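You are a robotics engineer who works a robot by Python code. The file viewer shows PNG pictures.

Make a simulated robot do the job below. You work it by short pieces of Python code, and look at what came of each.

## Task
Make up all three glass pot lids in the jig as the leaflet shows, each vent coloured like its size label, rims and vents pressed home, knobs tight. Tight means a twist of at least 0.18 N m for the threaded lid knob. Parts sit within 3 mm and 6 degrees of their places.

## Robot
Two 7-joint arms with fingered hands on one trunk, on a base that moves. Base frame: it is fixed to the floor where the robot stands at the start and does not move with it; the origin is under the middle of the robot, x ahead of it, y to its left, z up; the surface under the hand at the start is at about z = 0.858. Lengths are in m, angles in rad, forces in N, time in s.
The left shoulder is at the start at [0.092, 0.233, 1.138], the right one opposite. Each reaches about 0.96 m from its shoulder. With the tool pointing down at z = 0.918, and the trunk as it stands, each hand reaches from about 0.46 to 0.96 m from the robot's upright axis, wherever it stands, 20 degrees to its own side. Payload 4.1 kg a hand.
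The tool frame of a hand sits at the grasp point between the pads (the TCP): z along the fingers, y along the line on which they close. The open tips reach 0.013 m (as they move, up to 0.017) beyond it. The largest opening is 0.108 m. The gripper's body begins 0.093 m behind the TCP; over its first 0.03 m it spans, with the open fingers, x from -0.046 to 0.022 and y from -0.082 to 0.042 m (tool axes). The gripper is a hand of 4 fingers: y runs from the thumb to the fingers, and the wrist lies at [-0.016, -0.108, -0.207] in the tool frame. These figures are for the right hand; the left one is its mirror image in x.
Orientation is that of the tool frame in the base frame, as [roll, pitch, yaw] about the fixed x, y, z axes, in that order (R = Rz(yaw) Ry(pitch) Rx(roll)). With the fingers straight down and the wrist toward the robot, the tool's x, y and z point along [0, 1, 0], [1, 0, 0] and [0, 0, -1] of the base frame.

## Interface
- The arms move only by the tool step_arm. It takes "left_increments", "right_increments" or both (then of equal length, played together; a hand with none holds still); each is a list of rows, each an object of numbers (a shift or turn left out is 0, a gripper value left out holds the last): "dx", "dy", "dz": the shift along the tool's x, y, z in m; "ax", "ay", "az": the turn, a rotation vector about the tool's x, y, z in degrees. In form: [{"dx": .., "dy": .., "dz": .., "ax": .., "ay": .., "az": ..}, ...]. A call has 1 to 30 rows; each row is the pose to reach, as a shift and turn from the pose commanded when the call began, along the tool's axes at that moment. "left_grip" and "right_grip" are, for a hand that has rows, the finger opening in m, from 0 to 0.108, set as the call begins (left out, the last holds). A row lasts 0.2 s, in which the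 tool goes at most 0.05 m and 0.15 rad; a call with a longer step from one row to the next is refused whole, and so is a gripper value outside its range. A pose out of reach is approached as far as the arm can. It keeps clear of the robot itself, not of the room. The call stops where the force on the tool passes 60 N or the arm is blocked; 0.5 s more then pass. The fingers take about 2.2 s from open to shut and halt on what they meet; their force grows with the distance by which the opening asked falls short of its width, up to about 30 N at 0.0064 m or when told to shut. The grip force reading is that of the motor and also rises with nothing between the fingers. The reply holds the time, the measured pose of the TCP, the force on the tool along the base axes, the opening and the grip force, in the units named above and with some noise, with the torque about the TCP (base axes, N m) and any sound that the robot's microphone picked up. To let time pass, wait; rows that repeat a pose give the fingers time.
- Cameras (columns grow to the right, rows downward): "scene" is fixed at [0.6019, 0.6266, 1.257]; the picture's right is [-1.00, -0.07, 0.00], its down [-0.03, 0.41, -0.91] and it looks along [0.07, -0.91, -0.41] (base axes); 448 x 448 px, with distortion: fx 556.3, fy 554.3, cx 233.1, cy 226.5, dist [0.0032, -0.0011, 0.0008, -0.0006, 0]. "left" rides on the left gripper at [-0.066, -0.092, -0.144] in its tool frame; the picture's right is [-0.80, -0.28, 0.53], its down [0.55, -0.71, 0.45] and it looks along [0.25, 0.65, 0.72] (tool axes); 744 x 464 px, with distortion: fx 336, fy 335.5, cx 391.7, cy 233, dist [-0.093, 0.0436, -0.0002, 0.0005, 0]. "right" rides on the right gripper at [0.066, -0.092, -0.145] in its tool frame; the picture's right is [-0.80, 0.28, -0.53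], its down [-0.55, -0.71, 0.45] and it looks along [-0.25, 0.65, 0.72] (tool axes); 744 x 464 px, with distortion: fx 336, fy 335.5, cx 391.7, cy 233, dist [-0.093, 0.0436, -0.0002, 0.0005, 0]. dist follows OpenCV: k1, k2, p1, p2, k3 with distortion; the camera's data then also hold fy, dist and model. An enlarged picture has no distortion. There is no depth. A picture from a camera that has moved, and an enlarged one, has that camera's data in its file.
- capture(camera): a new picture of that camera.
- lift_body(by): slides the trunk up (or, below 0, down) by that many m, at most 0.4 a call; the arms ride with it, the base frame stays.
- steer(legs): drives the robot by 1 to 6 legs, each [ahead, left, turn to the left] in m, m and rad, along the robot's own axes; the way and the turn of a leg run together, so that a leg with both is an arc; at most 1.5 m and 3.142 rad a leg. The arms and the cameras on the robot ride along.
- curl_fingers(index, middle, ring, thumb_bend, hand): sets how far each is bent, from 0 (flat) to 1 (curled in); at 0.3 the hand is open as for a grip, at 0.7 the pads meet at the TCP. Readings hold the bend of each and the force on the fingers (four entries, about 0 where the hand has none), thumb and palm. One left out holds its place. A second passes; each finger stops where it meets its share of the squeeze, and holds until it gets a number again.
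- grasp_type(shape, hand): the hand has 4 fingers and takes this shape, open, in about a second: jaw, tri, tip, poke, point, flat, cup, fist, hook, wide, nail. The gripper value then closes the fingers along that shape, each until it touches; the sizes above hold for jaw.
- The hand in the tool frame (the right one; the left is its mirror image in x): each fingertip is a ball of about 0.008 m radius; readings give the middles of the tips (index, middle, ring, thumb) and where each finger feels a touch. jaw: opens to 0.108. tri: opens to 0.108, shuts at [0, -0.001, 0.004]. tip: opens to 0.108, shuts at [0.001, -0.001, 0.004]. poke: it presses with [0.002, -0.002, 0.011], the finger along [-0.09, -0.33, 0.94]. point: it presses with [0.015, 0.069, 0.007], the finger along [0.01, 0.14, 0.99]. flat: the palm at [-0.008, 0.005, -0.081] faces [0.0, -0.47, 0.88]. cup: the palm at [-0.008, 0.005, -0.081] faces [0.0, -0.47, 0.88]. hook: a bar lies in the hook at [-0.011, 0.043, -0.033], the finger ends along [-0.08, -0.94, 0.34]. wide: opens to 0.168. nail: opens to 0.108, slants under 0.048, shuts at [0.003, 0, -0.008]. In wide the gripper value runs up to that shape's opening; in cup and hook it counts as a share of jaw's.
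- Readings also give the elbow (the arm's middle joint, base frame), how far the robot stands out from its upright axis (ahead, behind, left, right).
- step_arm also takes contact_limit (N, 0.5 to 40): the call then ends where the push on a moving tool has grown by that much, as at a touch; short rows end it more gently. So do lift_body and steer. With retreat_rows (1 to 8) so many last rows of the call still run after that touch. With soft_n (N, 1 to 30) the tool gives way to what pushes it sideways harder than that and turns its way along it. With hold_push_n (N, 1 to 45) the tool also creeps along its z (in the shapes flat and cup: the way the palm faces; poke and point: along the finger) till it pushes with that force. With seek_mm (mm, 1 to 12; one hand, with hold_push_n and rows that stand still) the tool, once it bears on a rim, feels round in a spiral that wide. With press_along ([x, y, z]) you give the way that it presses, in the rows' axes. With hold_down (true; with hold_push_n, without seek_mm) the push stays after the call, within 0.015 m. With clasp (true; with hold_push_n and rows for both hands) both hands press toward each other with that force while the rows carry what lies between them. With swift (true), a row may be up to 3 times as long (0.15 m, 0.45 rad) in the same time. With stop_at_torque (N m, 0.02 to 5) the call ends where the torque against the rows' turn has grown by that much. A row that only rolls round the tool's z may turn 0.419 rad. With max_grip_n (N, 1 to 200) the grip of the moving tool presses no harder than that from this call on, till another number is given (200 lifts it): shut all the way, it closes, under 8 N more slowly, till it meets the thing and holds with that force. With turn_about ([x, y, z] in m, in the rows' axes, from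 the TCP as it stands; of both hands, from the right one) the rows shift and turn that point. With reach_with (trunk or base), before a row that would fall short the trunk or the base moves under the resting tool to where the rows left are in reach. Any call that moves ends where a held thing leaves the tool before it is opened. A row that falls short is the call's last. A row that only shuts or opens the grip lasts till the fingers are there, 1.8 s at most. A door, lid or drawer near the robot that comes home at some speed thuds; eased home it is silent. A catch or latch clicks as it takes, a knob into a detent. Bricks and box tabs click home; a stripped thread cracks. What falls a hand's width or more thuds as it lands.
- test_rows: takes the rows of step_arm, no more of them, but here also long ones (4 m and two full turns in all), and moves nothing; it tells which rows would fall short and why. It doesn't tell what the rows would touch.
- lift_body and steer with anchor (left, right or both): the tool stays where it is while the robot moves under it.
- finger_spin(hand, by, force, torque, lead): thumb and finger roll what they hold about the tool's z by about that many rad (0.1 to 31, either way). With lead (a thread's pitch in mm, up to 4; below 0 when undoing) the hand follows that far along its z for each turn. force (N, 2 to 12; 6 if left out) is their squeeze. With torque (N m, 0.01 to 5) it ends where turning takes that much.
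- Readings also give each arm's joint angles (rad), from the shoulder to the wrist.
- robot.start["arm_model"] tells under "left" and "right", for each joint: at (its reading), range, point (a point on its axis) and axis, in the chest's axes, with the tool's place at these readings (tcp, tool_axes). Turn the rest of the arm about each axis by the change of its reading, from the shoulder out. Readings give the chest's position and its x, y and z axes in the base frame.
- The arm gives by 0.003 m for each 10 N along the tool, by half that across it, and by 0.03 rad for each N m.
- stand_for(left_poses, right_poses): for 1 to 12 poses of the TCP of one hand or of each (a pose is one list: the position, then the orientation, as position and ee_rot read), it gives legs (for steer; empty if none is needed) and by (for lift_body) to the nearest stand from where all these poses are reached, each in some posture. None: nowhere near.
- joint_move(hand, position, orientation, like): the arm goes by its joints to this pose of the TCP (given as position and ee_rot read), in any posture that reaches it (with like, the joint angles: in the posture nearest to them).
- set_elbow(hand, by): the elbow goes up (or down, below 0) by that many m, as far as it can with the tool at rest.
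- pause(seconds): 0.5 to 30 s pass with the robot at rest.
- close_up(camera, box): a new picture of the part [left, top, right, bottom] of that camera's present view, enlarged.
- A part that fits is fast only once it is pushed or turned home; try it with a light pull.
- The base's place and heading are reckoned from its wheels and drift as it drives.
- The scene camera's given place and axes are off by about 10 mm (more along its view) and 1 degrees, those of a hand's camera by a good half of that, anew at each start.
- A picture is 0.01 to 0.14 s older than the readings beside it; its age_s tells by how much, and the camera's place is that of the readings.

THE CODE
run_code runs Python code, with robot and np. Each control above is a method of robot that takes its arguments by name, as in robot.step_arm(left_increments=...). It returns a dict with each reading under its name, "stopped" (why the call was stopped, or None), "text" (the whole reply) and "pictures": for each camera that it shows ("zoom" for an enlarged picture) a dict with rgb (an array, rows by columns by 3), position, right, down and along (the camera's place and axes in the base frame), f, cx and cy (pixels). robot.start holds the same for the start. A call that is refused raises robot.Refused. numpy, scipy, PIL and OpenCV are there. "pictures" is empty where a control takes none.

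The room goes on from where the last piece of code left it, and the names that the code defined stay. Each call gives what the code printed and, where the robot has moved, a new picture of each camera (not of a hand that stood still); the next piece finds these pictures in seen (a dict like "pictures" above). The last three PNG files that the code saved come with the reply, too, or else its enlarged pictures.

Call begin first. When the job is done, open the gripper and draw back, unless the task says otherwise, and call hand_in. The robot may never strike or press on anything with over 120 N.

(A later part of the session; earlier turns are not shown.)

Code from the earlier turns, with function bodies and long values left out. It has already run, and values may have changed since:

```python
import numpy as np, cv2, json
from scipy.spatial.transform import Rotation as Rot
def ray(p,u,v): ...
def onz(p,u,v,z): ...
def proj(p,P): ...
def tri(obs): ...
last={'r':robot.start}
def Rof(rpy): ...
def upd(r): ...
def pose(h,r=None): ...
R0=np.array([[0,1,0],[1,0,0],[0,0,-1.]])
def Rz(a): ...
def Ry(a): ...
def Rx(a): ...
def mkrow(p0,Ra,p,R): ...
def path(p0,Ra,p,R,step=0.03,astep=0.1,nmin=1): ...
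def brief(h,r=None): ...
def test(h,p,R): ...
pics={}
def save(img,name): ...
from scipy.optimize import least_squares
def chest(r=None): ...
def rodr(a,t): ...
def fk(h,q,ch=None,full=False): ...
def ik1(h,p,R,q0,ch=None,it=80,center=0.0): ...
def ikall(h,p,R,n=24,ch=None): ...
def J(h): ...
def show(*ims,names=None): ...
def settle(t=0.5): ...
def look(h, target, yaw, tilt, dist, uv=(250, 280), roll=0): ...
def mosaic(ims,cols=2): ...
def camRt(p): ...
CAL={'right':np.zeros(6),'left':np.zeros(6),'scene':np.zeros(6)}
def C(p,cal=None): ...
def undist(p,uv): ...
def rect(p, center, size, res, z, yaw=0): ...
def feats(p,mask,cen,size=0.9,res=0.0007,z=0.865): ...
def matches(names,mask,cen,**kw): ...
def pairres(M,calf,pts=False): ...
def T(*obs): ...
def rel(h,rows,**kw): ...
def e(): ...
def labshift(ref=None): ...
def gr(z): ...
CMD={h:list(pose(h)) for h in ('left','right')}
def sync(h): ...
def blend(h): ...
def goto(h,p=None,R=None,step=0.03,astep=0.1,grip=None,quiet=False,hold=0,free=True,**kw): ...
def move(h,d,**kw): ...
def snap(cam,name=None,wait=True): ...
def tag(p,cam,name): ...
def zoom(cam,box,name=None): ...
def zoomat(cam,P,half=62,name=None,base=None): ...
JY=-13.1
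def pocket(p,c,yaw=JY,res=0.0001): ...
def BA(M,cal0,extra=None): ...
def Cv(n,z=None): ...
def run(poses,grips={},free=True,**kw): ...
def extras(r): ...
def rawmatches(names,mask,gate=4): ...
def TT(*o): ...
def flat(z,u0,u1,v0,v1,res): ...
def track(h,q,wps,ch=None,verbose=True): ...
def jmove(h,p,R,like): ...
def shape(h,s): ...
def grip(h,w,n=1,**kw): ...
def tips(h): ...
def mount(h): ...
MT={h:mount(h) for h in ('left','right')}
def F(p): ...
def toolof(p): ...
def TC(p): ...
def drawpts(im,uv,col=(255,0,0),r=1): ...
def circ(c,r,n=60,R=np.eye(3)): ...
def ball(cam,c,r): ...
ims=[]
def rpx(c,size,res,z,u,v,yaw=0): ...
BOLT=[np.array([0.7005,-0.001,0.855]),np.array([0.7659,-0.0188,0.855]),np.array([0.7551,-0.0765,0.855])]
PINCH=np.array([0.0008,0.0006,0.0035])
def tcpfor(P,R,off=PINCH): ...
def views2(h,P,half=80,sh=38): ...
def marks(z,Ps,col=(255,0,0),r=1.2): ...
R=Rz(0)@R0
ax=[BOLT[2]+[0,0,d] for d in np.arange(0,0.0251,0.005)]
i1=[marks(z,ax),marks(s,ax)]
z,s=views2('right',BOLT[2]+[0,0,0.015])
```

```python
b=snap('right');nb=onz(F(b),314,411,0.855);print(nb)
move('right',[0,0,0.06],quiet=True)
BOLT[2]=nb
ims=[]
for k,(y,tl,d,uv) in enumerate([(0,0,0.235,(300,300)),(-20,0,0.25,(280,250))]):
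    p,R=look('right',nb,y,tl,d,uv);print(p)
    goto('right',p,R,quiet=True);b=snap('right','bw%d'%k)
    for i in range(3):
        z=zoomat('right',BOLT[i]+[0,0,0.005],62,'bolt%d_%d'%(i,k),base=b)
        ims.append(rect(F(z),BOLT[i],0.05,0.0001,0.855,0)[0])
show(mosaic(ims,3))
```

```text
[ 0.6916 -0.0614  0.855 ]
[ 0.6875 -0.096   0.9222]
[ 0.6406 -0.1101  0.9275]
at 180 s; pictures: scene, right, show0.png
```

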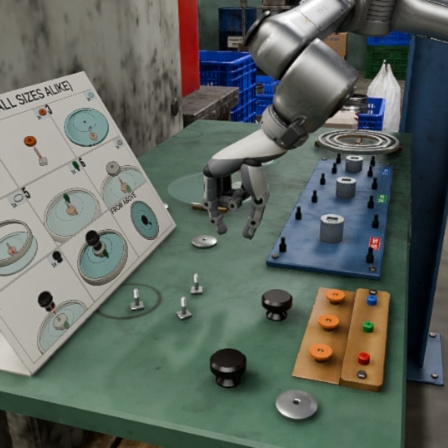

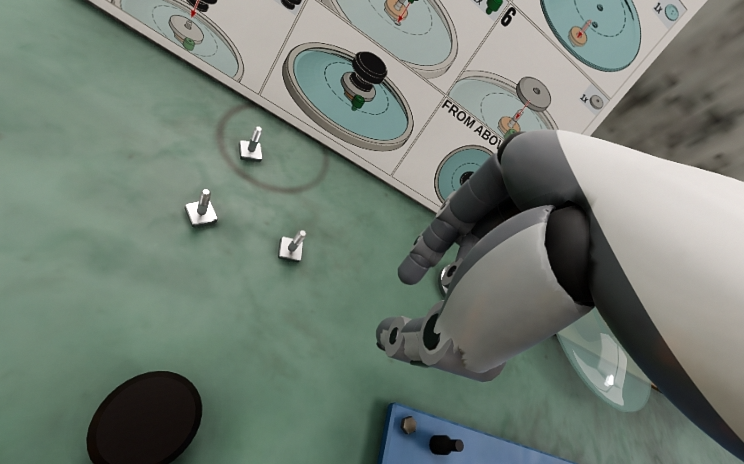

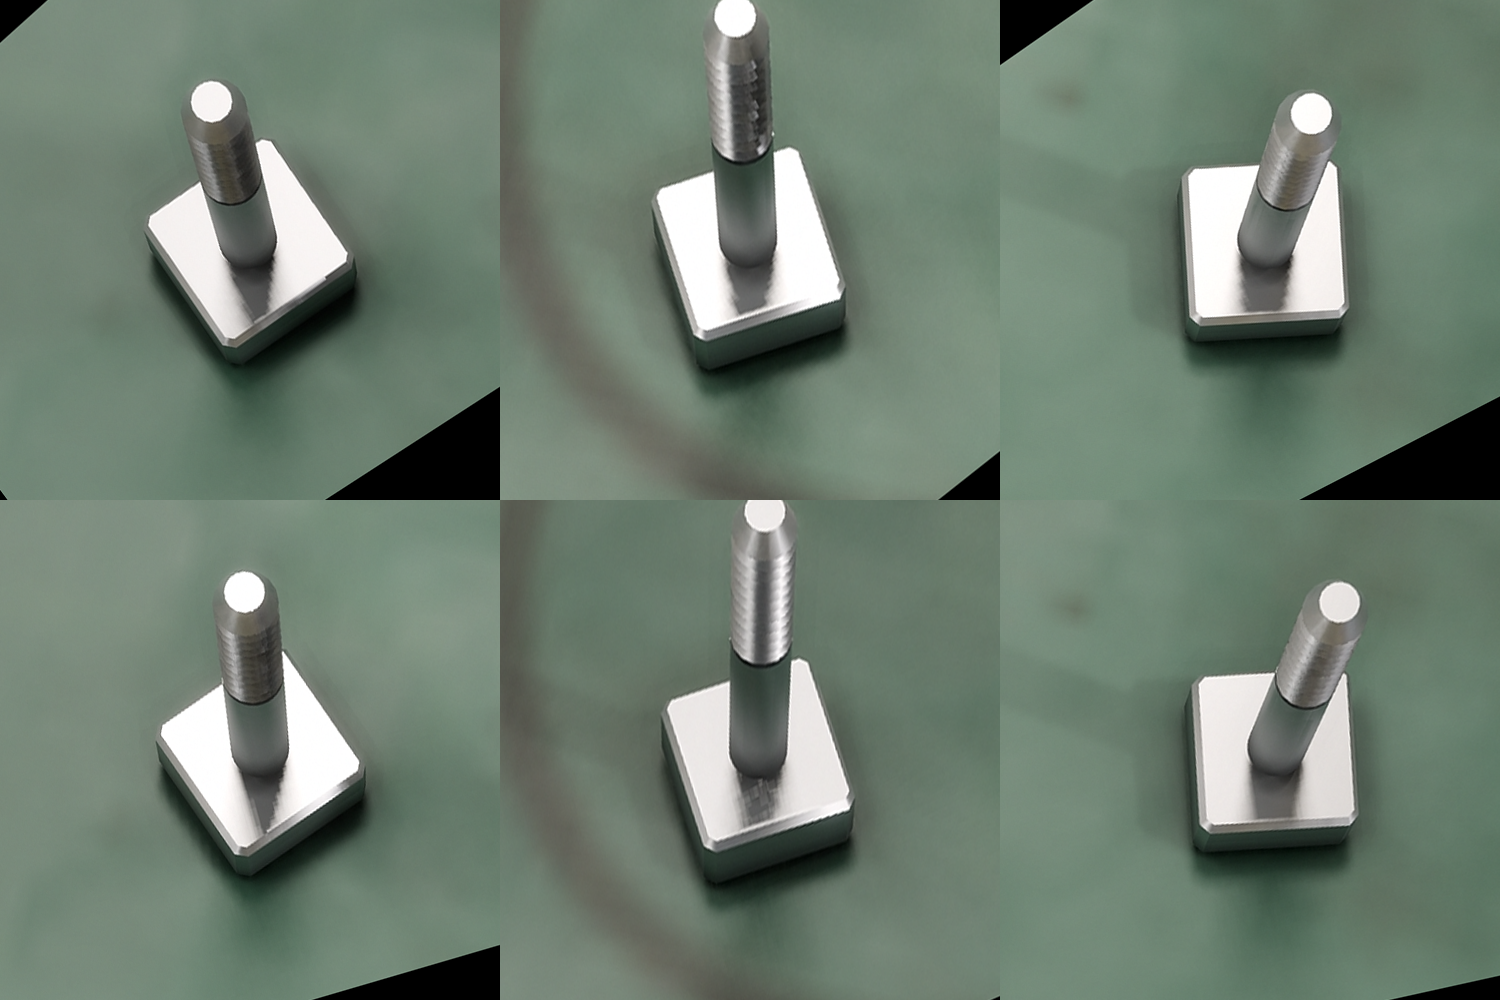

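```python
BOLT=[np.array([0.7005,-0.0014,0.855]),np.array([0.7660,-0.0190,0.855]),np.array([0.6916,-0.0635,0.855])]
def bolt_approach(i,yaw):
    R=Rz(yaw)@R0
    goto('right',tcpfor(BOLT[i]+[0,0,0.06],R),R,grip=0.024,quiet=True)
    goto('right',tcpfor(BOLT[i]+[0,0,0.038],R),R,step=0.01,quiet=True)
    z,s=views2('right',BOLT[i]+[0,0,0.02])
    ax=[BOLT[i]+[0,0,d] for d in np.arange(0,0.0251,0.005)]
    i1=[marks(z,ax),marks(s,ax)]
    goto('right',tcpfor(BOLT[i]+[0,0,0.016],R),R,step=0.005,contact_limit=3)
    z,s=views2('right',BOLT[i]+[0,0,0.015])
    show(mosaic(i1+[marks(z,ax),marks(s,ax)]))
bolt_approach(2,0)
```

```text
right t 183.8 pos [0.6917, -0.0641, 0.8753] rpy [179.9   0.   90. ] F [0.7, -0.4, 0.3] T [0.02, -0.02, 0.01] w 0.0247 gf 0.1 ff [0.0, 0.0, 0.0, 0.0, 0.0, 0.0] stop None
at 184 s; pictures: scene, right, show0.png
```

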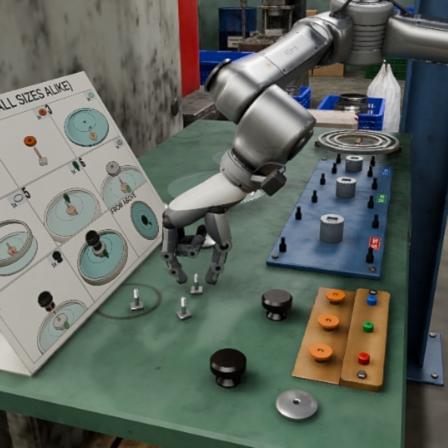

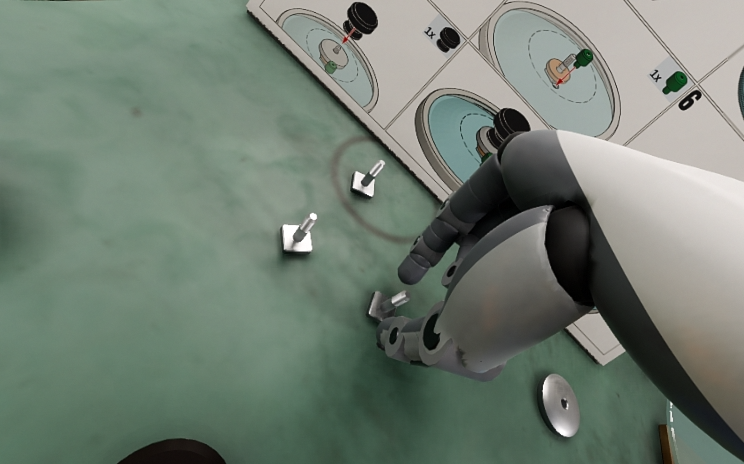

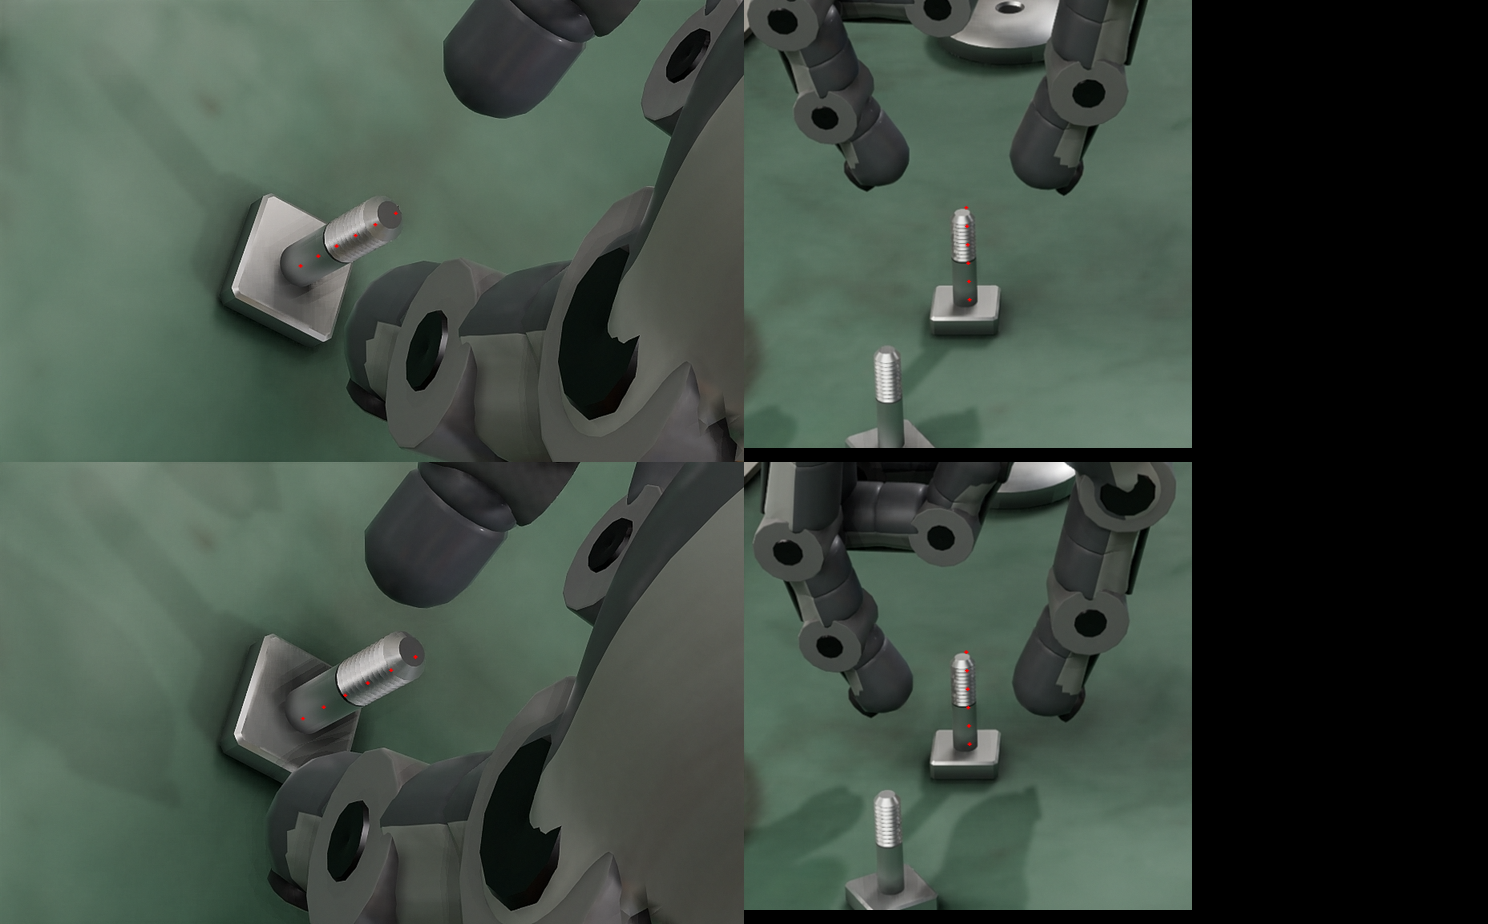

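```python
def sq(c,s,yaw,R=np.eye(3),n=12):
    t=np.linspace(-1,1,n,endpoint=False);o=np.ones(n)
    P=np.vstack([np.c_[t,-o,0*o],np.c_[o,t,0*o],np.c_[-t,o,0*o],np.c_[-o,-t,0*o]])*s/2
    return np.array(c)+P@(R@Rz(yaw)).T
def boltmodel(c,Rb):
    c=np.array(c);up=Rb[:,2]
    return np.vstack([sq(c-up*0.0007,0.016,0,Rb),sq(c-up*0.0045,0.016,0,Rb,6),circ(c+up*0.0245,0.0018,12,Rb),circ(c,0.003,16,Rb)])
HB=[330,260,454,337]
za=zoom('right',HB);sa=zoomat('scene',BOLT[2]+[0,0,0.015],38)
r=grip('right',0.0,n=3,max_grip_n=8);settle();brief('right');print(tips('right')*1000);print([l for l in last['r']['text'].split('\n') if l.startswith('right')])
zb=zoom('right',HB);sb=zoomat('scene',BOLT[2]+[0,0,0.015],38)
move('right',[0,0,0.03],step=0.006)
settle();zc_=zoom('right',HB);sc=zoomat('scene',BOLT[2]+[0,0,0.045],38)
m=boltmodel(BOLT[2],Rz(2.4))
show(mosaic([marks(za,m,r=0.8),sa,zb,sb,zc_,sc]))
```

```text
right t 187.1 pos [0.6918, -0.0641, 0.8753] rpy [179.9   0.   90. ] F [-0.21, 0.06, 0.11] T [0.01, 0.04, 0.01] w 0.0039 gf 8.1 ff [7.0, 0.0, 0.0, 0.1, 7.1, 0.0] stop None
[[  0.3   8.7   3.8]
 [ -9.3  -2.7 -63.5]
 [-27.7  -5.2 -70.1]
 [  1.3  -8.2   2.9]]
['right_position: [0.6918, -0.0641, 0.8753]', 'right_ee_rot: [3.14, 0.0, 1.571]', 'right_ft_force: [0.1, 0.2, -0.2]', 'right_mean force: [-0.21, 0.06, 0.11]', 'right_wrist_torque: [0.01, 0.04, 0.01]', 'right_gripper_width: 0.0039', 'right_gripper_force: 8.1', 'right_shape: tip', 'right_bend: [0.69, 1.0, 1.0, 0.69]', 'right_finger forces: [7.0, 0.0, 0.0, 0.1, 7.1, 0.0]', 'right_fingertips: [[0.0003, 0.0087, 0.0038], [-0.0093, -0.0027, -0.0635], [-0.0277, -0.0052, -0.0701], [0.0013, -0.0082, 0.0029]]', 'right_touch: [[0.0008, 0.0039, 0.0045], -, -, [0.0004, -0.0022, 0.0031]]', 'right_joint angles: [1.583, 0.773, -1.497, 1.555,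 -2.051, 1.124, -1.862]', 'right_elbow: [0.4462, -0.3686, 1.1804]']
right t 188.6 pos [0.6885, -0.0642, 0.9044] rpy [179.9   0.   90. ] F [-0.4, -0.5, -0.2] T [-0.02, -0.02, -0.03] w 0.0039 gf 8.1 ff [7.0, 0.0, 0.1, 0.0, 7.0, 0.0] stop None
at 189 s; pictures: scene, right, show0.png
```

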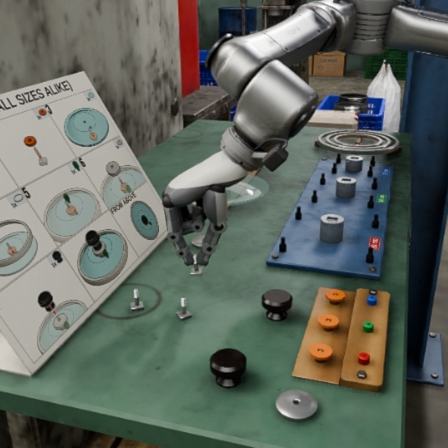

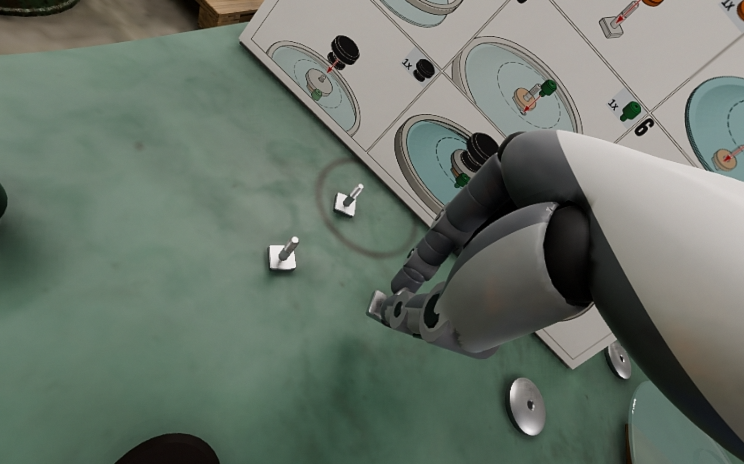

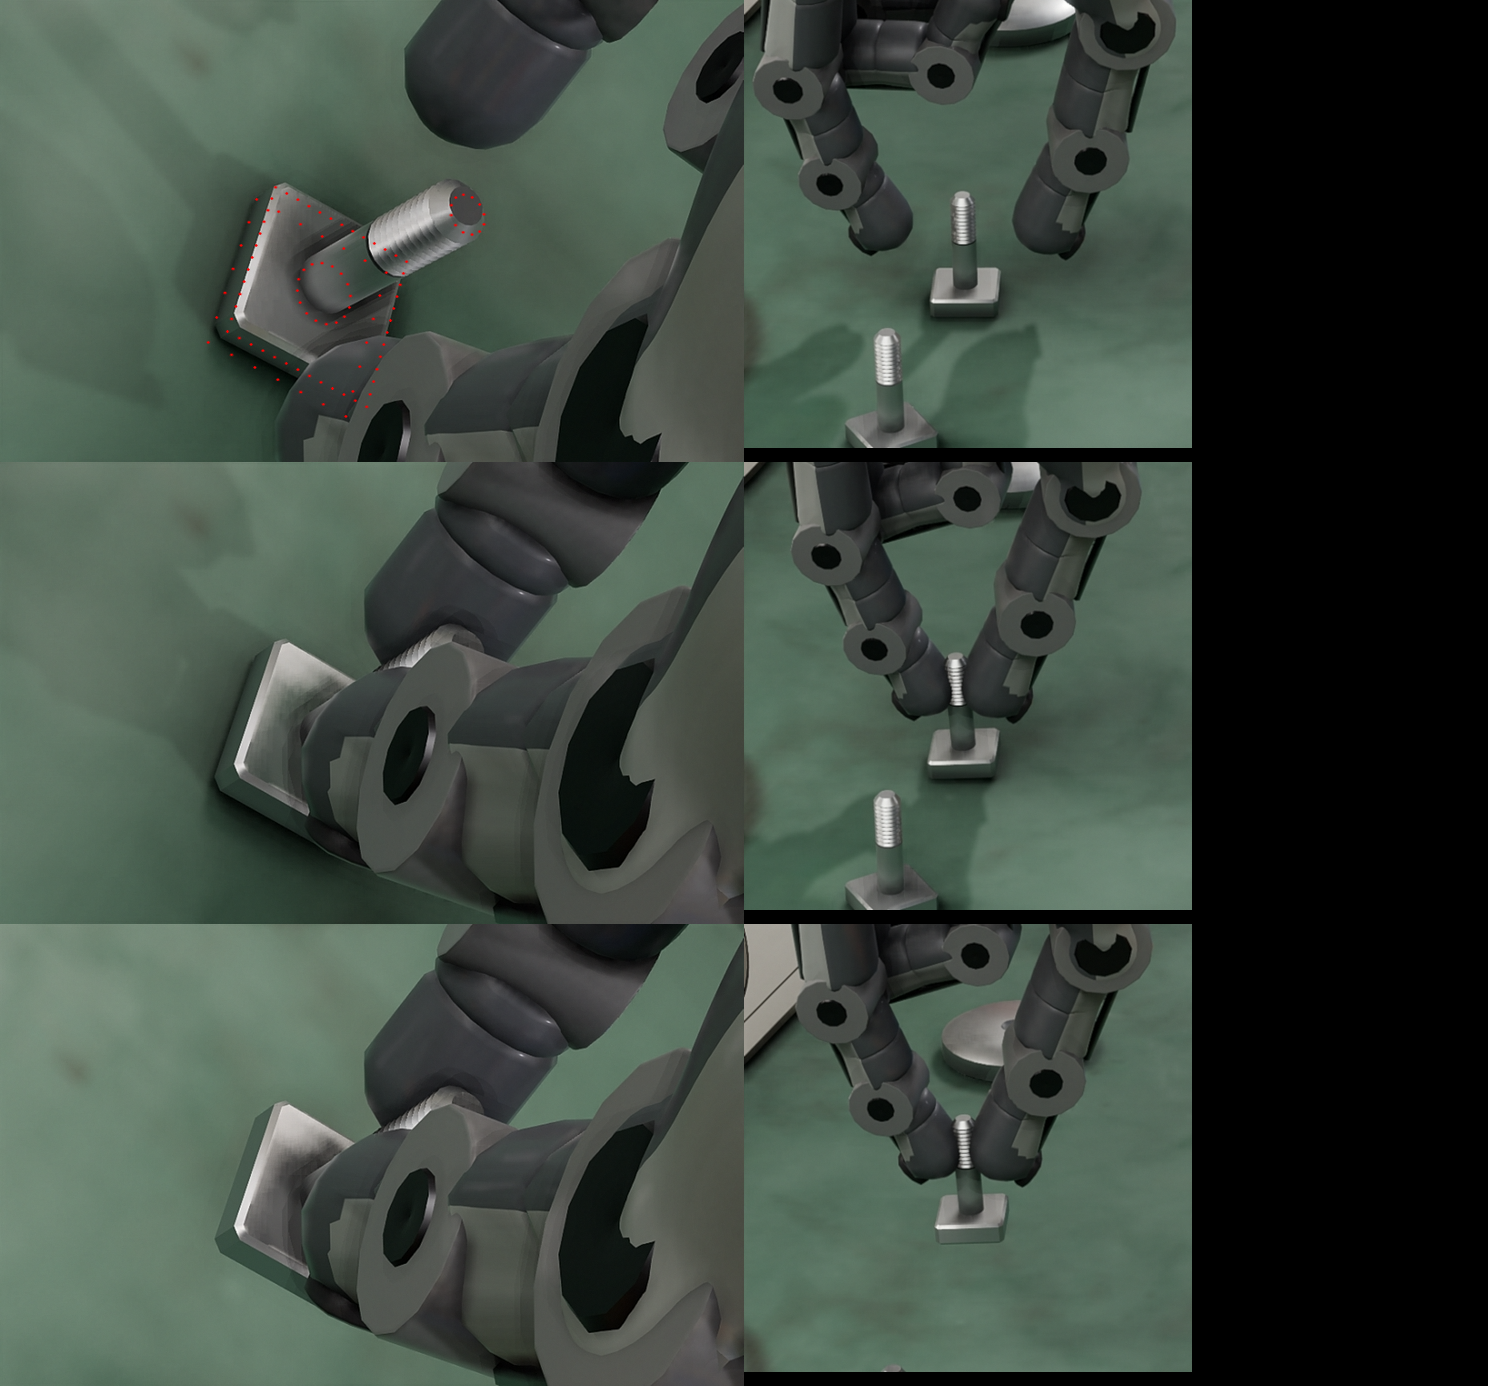

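```python
def fitpose(obs,c0,R0_,sr=(0.1,0.1,0.1),st=(0.01,0.01,0.01),verbose=True):
    # obs: (cam, model point, uv) or (cam, (P1,P2), uv); prior widths sr (rad), st (m)
    def f(x):
        R=Rot.from_rotvec(x[:3]).as_matrix()@R0_;c=c0+x[3:];r=[]
        for cam,m,uv in obs:
            m=np.array(m,float)
            if m.ndim==1: r+=list(proj(cam,c+R@m)-uv)
            else:
                a,b=proj(cam,c+m@R.T);d=(b-a)/np.linalg.norm(b-a);r.append(d[0]*(uv[1]-a[1])-d[1]*(uv[0]-a[0]))
        return np.r_[np.array(r)/1.5,x[:3]/sr,x[3:]/st]
    s=least_squares(f,np.zeros(6),x_scale=0.001)
    if verbose: print('  fit rot',np.degrees(s.x[:3]).round(1),'shift',(s.x[3:]*1000).round(2),'res',(s.fun[:-6]*1.5).round(1))
    return c0+s.x[3:],Rot.from_rotvec(s.x[:3]).as_matrix()@R0_
P,R=toolof(za);c0=R.T@(BOLT[2]-P);Rb0=R.T@Rz(2.4);print(c0*1000)
a=0.0069
c1,Rb1=fitpose([(TC(za),[a,a,0],(283,187)),(TC(za),[-a,a,0],(243,317)),(TC(za),[0,0,0.0245],(465,206))],c0,Rb0,sr=(0.003,)*3,st=(0.002,0.002,0.0007))
HELD=[c1+np.array([0.0004,0.0005,-0.0003]),Rot.from_rotvec(np.radians([2.1,0,0])).as_matrix()@Rb1]
print(HELD[0]*1000)
im=zc_['rgb'].copy();drawpts(im,proj(TC(zc_),boltmodel(*HELD)),r=0.8)
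POST={20:np.array([0.4896,-0.2293,0.8935]),16:np.array([0.4409,-0.4341,0.8905]),12:np.array([0.4027,-0.5976,0.8868])}
move('right',[0,0,0.05],quiet=True)
R=Rz(-15.5)@R0
goto('right',tcpfor(POST[20]+[0,0,0.05],R,HELD[0]),R,quiet=True)
goto('right',tcpfor(POST[20]+[0,-0.025,0.025],R,HELD[0]),R,step=0.01)
z,s=views2('right',POST[20],62)
uv,W=pocket(z,POST[20]);print(W.mean(0),np.linalg.norm(W-np.roll(W,1,0),axis=1)*1000,np.degrees(np.arctan2(*(W[0]-W[3]+W[1]-W[2])[[1,0]])))
im2=z['rgb'].copy();drawpts(im2,uv,r=1.5)
show(mosaic([im,im2,marks(s,sq(POST[20],0.0184,JY),r=0.7),zoom('right',HB)]))
```

```text
[ 0.4308  0.0539 19.8598]
  fit rot [-0.1  0.  -0. ] shift [ 0.56  0.59 -0.24] res [ 0.3  3.4 -0.8 -2.1  0.4 -1.1]
[ 1.3887  1.142  19.3212]
right t 193.7 pos [0.4886, -0.2557, 0.9391] rpy [-179.8    0.2   74.6] F [0.0, 0.2, -0.2] T [0.01, 0.02, -0.02] w 0.0039 gf 7.9 ff [6.9, 0.1, 0.1, 0.0, 6.8, 0.0] stop None
[ 0.491  -0.2307  0.8935] [18.6108 19.411  18.792  16.9408] -17.077584651822033
at 194 s; pictures: scene, right, show0.png
```

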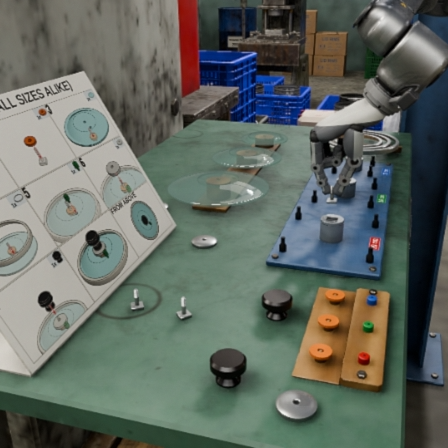

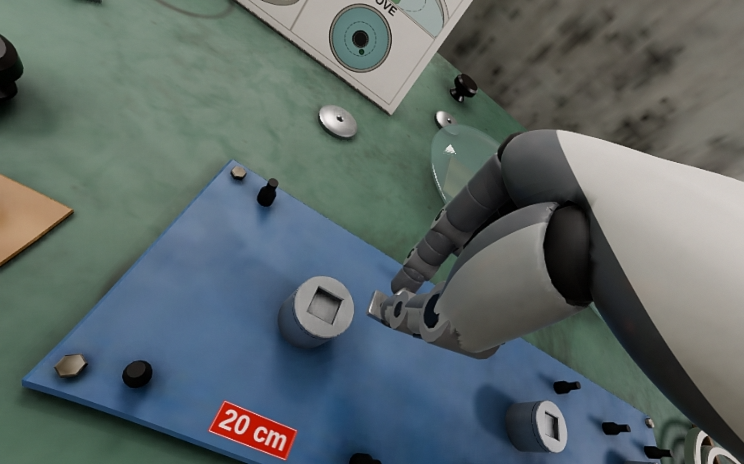

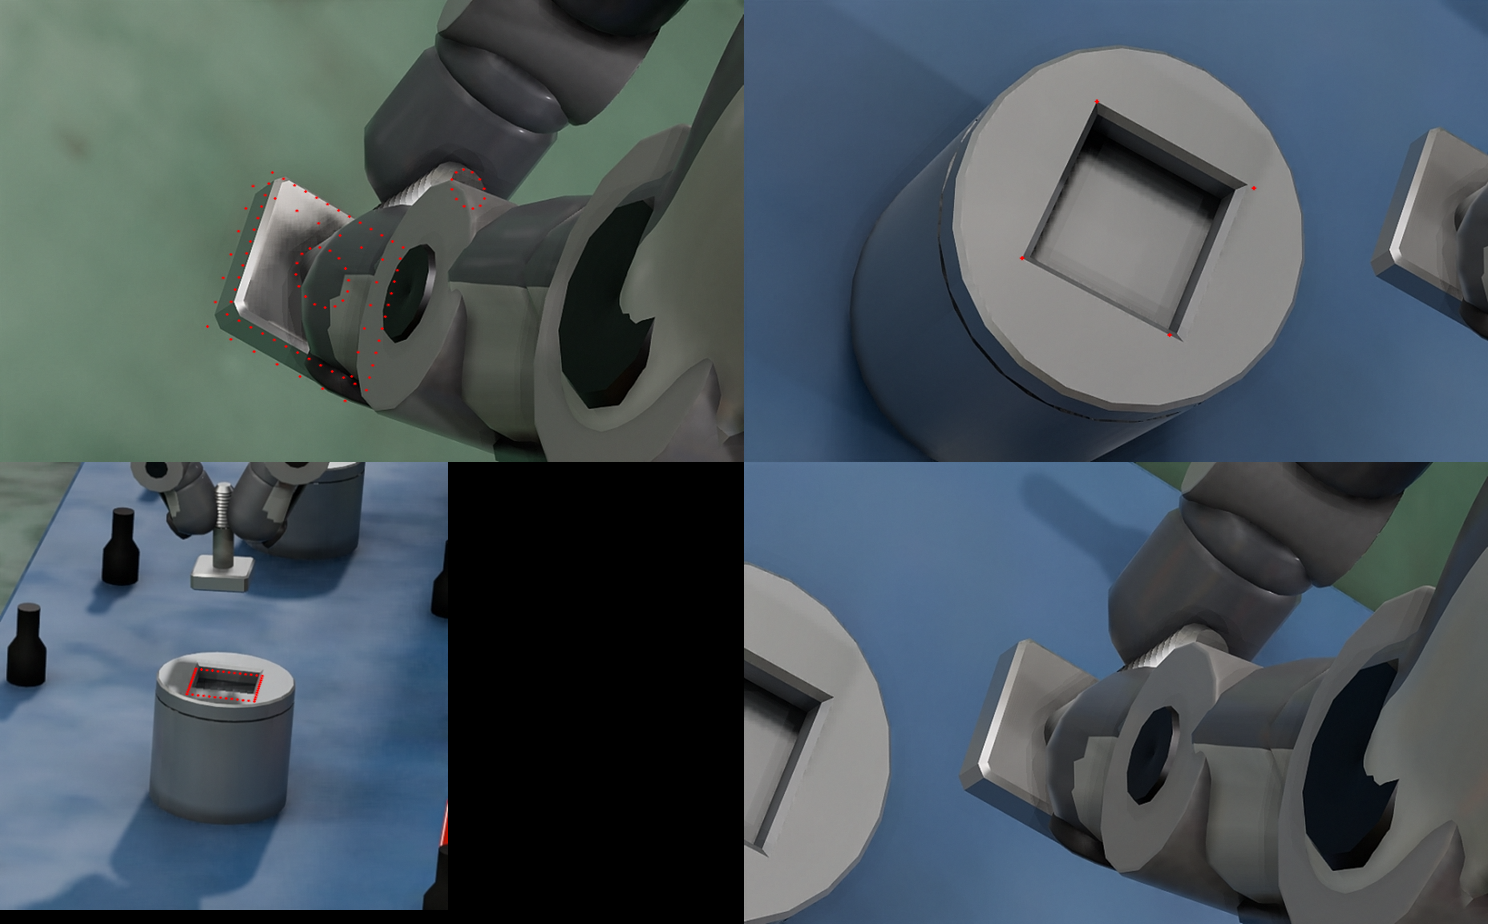

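```python
for n in ('k0','k1','k2','k4','k5','k10'):
    uv,W=pocket(pics[n],POST[16]);q=Cv(n+'b',pics[n]);W=np.array([onz(q,*u,0.8905) for u in uv]);print(n,W.mean(0),(np.linalg.norm(W-np.roll(W,1,0),axis=1)*1000).round(2),np.degrees(np.arctan2(*(W[0]-W[3]+W[1]-W[2])[[1,0]])))
W=np.array([onz(F(z),*u,0.8935) for u in ((353,103),(504,186),(438,341),(280,258))]);print(W.mean(0),np.linalg.norm(W-np.roll(W,1,0),axis=1)*1000,np.degrees(np.arctan2(*(W[0]-W[3]+W[1]-W[2])[[1,0]])))
print(CMD['right'][0]-toolof(z)[0])
tgt=W.mean(0)
hb=HELD[0]-HELD[1][:,2]*0.005
R=Rz(-15.3)@R0
goto('right',tcpfor(tgt+[0,0,0.012],R,hb),R,step=0.01,quiet=True)
goto('right',tcpfor(tgt+[0,0,0.002],R,hb),R,step=0.003,contact_limit=2)
z,s=views2('right',tgt,62)
P,Rr=toolof(z);print(P+Rr@hb,tgt)
show(mosaic([marks(z,sq(tgt,0.0184,JY),r=0.8),s]))
```

```text
k0 [ 0.4414 -0.4345  0.8905] [18.52 18.49 18.52 18.51] -13.180535239984719
k1 [ 0.4409 -0.4345  0.8905] [18.48 18.47 18.45 18.48] -13.307193371053181
k2 [ 0.441  -0.4338  0.8905] [18.46 18.45 18.45 18.49] -13.313706732893687
k4 [ 0.4411 -0.4341  0.8905] [18.45 18.46 18.44 18.45] -13.16783895193842
k5 [ 0.442  -0.4344  0.8905] [18.48 18.53 18.44 18.44] -13.332526872271101
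k10 [ 0.441  -0.434   0.8905] [18.44 18.47 18.44 18.44] -13.250198274934565
[ 0.4912 -0.2299  0.8935] [18.3877 18.6546 18.4999 18.2458] -13.678550294577015
[-0.0001  0.0006 -0.0005]
right t 196.3 pos [0.4907, -0.2319, 0.9208] rpy [-179.8    0.2   74.6] F [0.1, 0.7, 0.7] T [-0.01, 0.01, 0.0] w 0.0033 gf 8.0 ff [6.8, 0.1, 0.1, 0.0, 6.8, 0.0] stop None
[ 0.4912 -0.2305  0.8957] [ 0.4912 -0.2299  0.8935]
at 197 s; pictures: scene, right, show0.png
```

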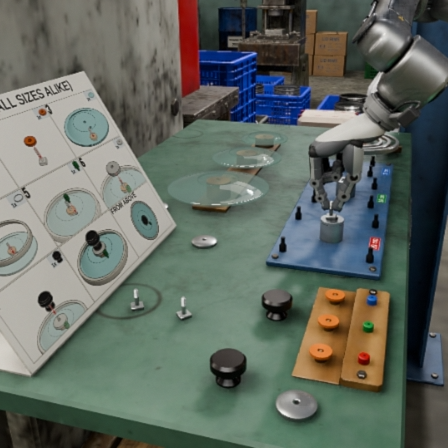

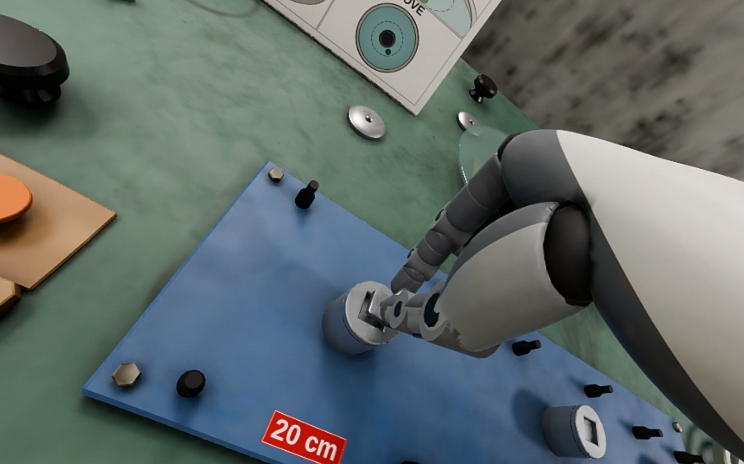

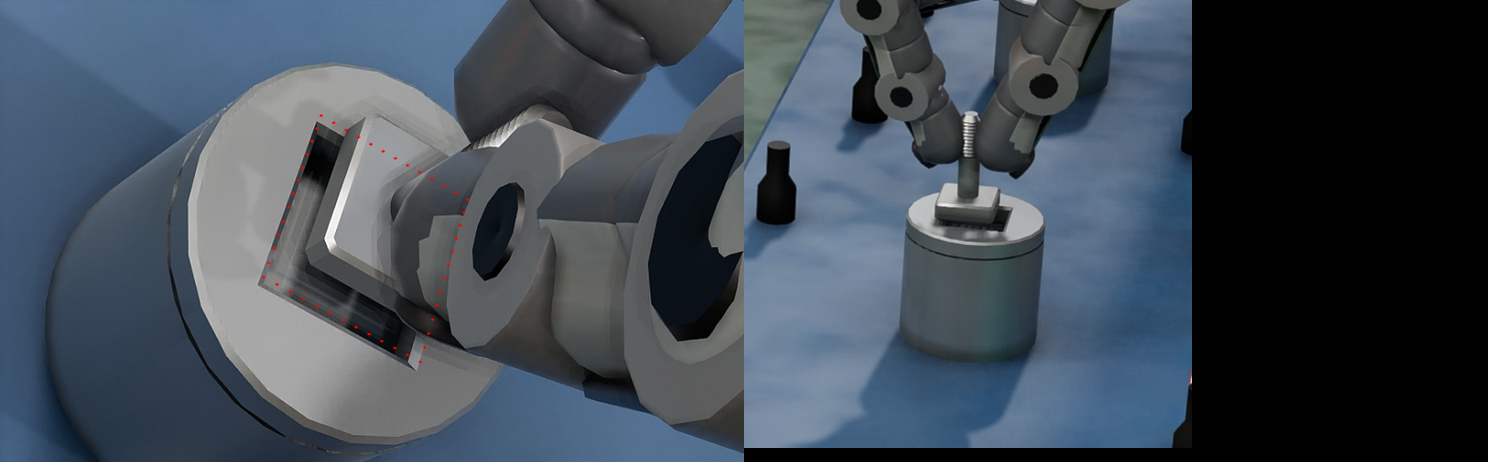

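```python
def crop(p,box,k):
    x0,y0,x1,y1=box;q=dict(p);q['rgb']=cv2.resize(p['rgb'][y0:y1,x0:x1],None,fx=k,fy=k,interpolation=cv2.INTER_CUBIC)
    q['f']=p['f']*k;q['cx']=(p['cx']-x0+0.5)*k-0.5;q['cy']=(p['cy']-y0+0.5)*k-0.5
    if 'fy' in p:q['fy']=p['fy']*k
    return q
zz=crop(z,(170,50,520,440),2);ss=crop(s,(150,100,320,270),4)
im=zz['rgb'].copy();drawpts(im,proj(TC(zz),boltmodel(*HELD)),r=1)
P,Rr=toolof(z)
show(mosaic([im,marks(ss,np.vstack([boltmodel(P+Rr@HELD[0],Rr@HELD[1]),sq(tgt,0.0184,JY)]),r=1)]))
print(z['f'],z['cx'],z['cy'],s['f'])
```

```text
1967.5 459.9 -217.2 3266.5
at 197 s; pictures: show0.png
```

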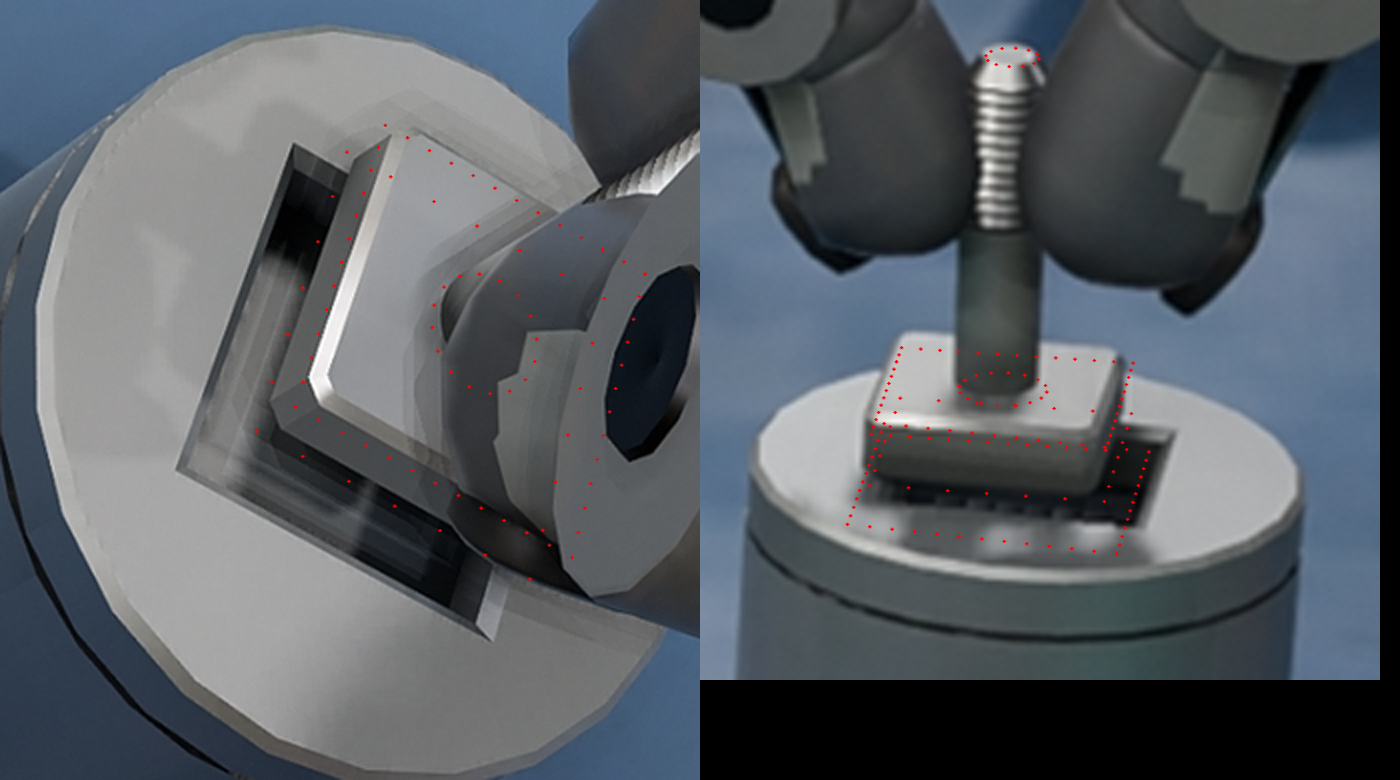

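```python
def jac(cam,P):
    return np.array([(proj(cam,P+1e-4*e)-proj(cam,P))/1e-4 for e in np.eye(3)]).T
def solve3(obs,P,prior=None):
    A=np.vstack([jac(c,P)/np.linalg.norm(jac(c,P)[0]) for c,_ in obs]);b=np.concatenate([np.array(d,float)/np.linalg.norm(jac(c,P)[0]) for c,d in obs])
    x=np.linalg.lstsq(A,b,rcond=None)[0];print('  d',(x*1000).round(2),'res',((A@x-b)*1000).round(2));return x
d=solve3([(F(zz),(14,-25)),(F(ss),(-30,16))],tgt)
off=P+Rr@hb-tgt+d;print('head bottom minus pocket',off*1000)
move('right',[-off[0],-off[1],0])
z,s=views2('right',tgt,62)
show(mosaic([crop(z,(170,50,520,440),2),crop(s,(150,100,320,270),4)]))
```

```text
d [ 1.98 -1.43 -1.71] res [-0.13  0.17 -0.18 -0.14]
head bottom minus pocket [ 1.9317 -2.0262  0.4441]
right t 197.5 pos [0.4871, -0.2294, 0.9205] rpy [-179.9    0.2   74.6] F [-0.1, -0.2, -0.2] T [-0.01, 0.03, 0.01] w 0.0035 gf 7.8 ff [6.7, 0.0, 0.1, 0.0, 6.8, 0.0] stop None
at 198 s; pictures: scene, show0.png
```

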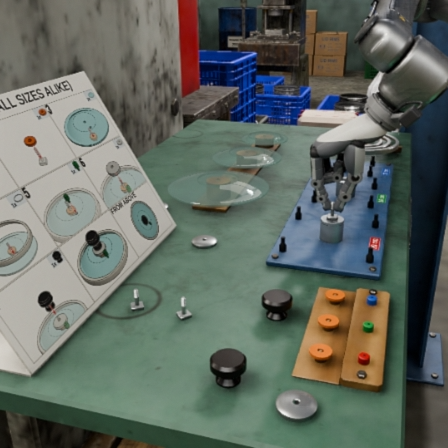

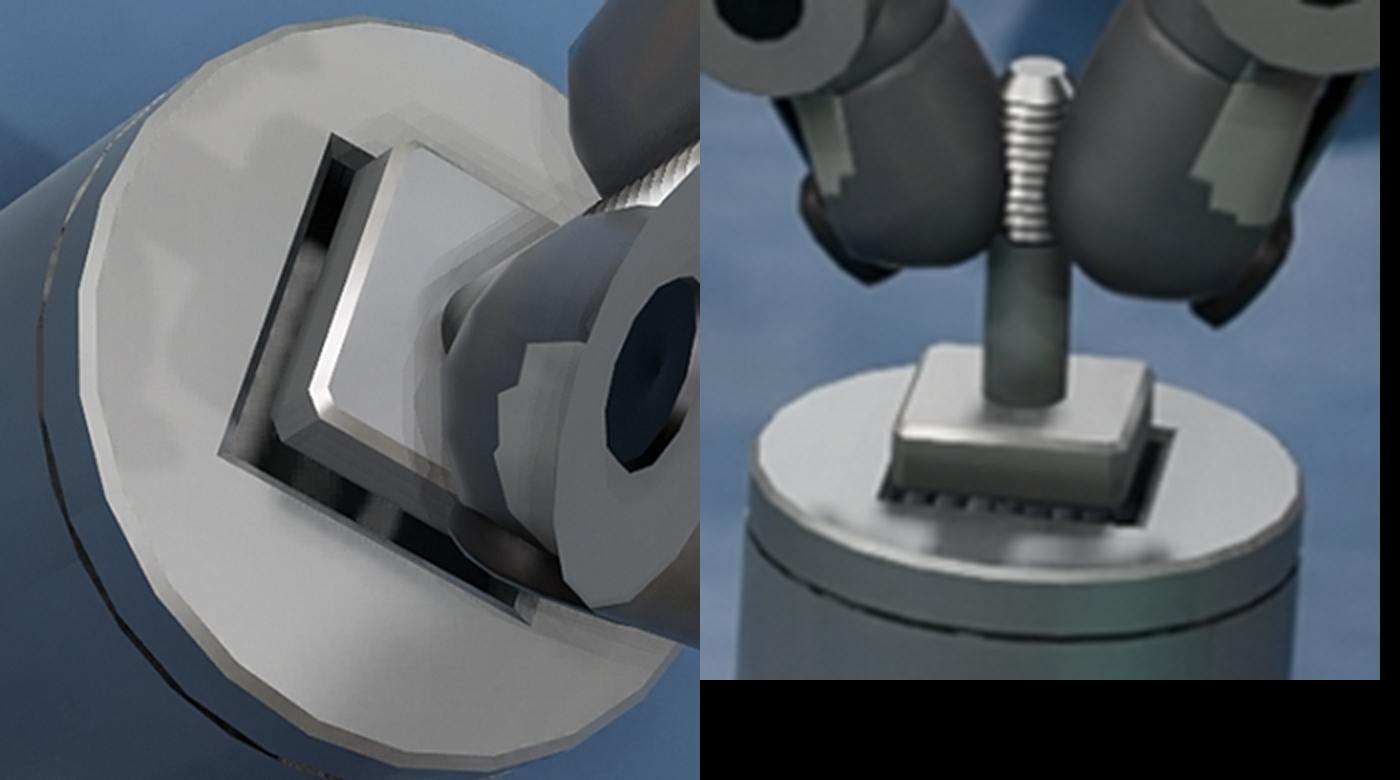

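```python
z_before=CMD['right'][0][2]
r=move('right',[0,0,-0.008],step=0.0007,contact_limit=3,free=False)
settle();brief('right');print(z_before-pose('right')[0][2])
z,s=views2('right',tgt,62)
show(mosaic([crop(z,(170,50,520,440),2),crop(s,(150,100,320,270),4)]))
```

```text
! ["stopped in row 12 (right hand): the force on the tool changed by as much as was asked; the commanded pose now lies on the row's line, as far along as the tool got"]
right t 200.8 pos [0.4884, -0.2281, 0.9161] rpy [-179.9    0.2   74.6] F [0.4, -0.3, 1.3] T [0.0, -0.04, 0.0] w 0.0043 gf 7.9 ff [6.7, 0.1, 0.1, 0.0, 6.4, 0.1] stop stopped in row 12 (right hand): the force on the tool changed by as much as was asked; the commanded pose now lies on the row's line, as far along as the tool got
right t 201.3 pos [0.4884, -0.2281, 0.9161] rpy [-179.9    0.2   74.6] F [-0.11, -0.32, 0.84] T [0.02, -0.03, -0.02] w 0.0043 gf 8.3 ff [6.7, 0.0, 0.0, 0.1, 6.3, 0.0] stop None
0.003910505166672795
at 202 s; pictures: scene, right, show0.png
```

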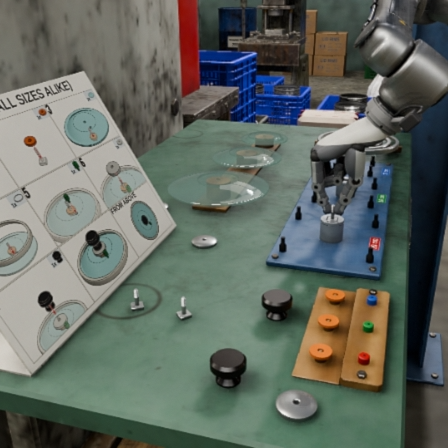

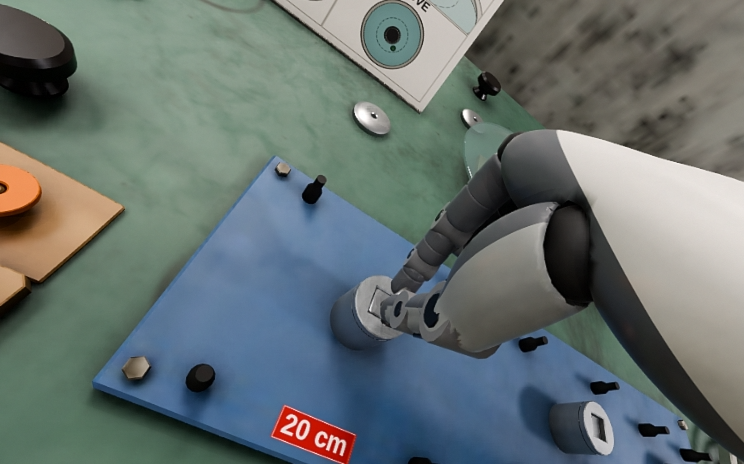

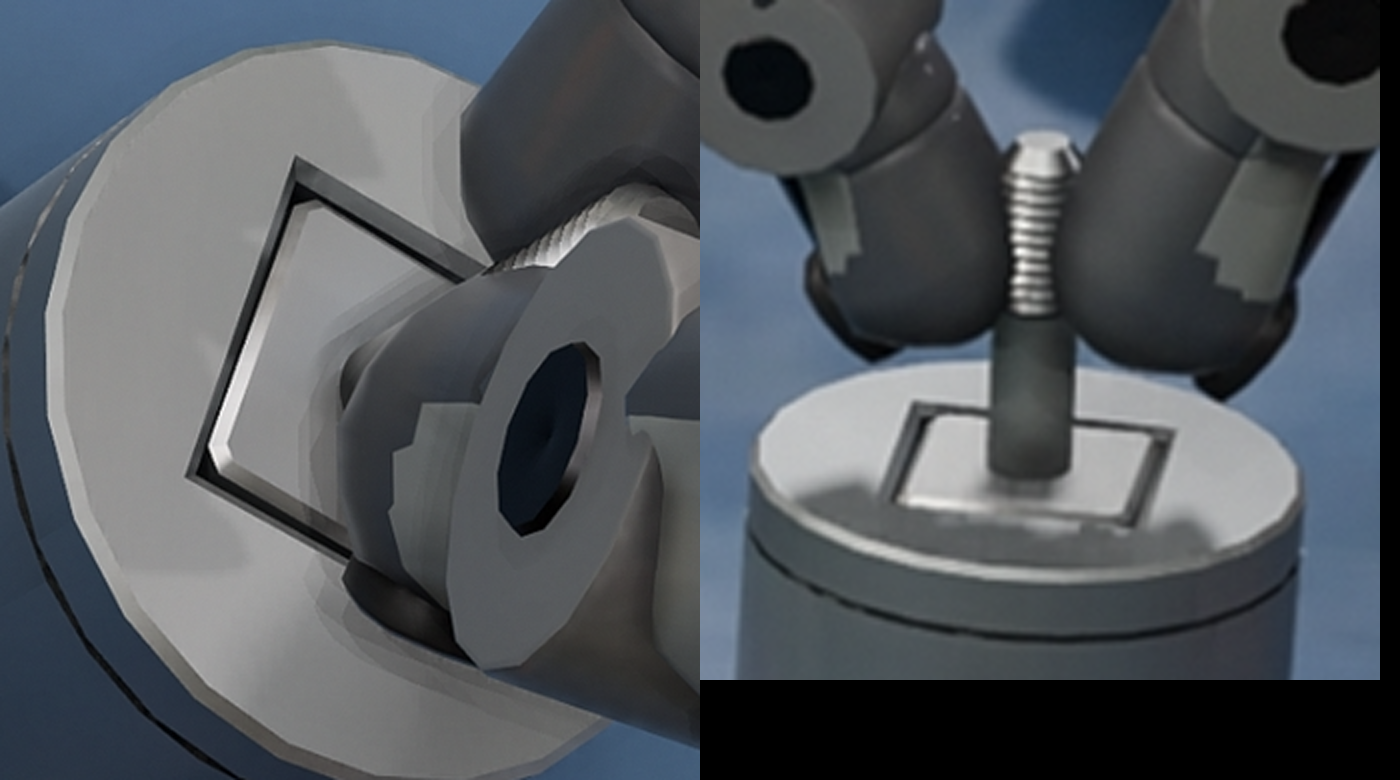

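```python
REF={20:dict(bolt_tcp=pose('right')[0].copy())}
grip('right',0.024,n=2);move('right',[0,0,0.03],step=0.008,quiet=True);move('right',[0,0,0.05],quiet=True)
s1=zoomat('scene',POST[20],38)
R=Rz(0)@R0
goto('right',tcpfor(BOLT[1]+[-0.03,0,0.1],R),R,quiet=True)
bolt_approach(1,0)
```

```text
right t 213.5 pos [0.7648, -0.0186, 0.874] rpy [179.7  -0.1  90. ] F [0.7, 0.0, -1.1] T [-0.04, 0.01, 0.01] w 0.0245 gf 0.1 ff [0.0, 0.0, 0.0, 0.0, 0.1, 0.0] stop None
at 214 s; pictures: scene, right, show0.png
```

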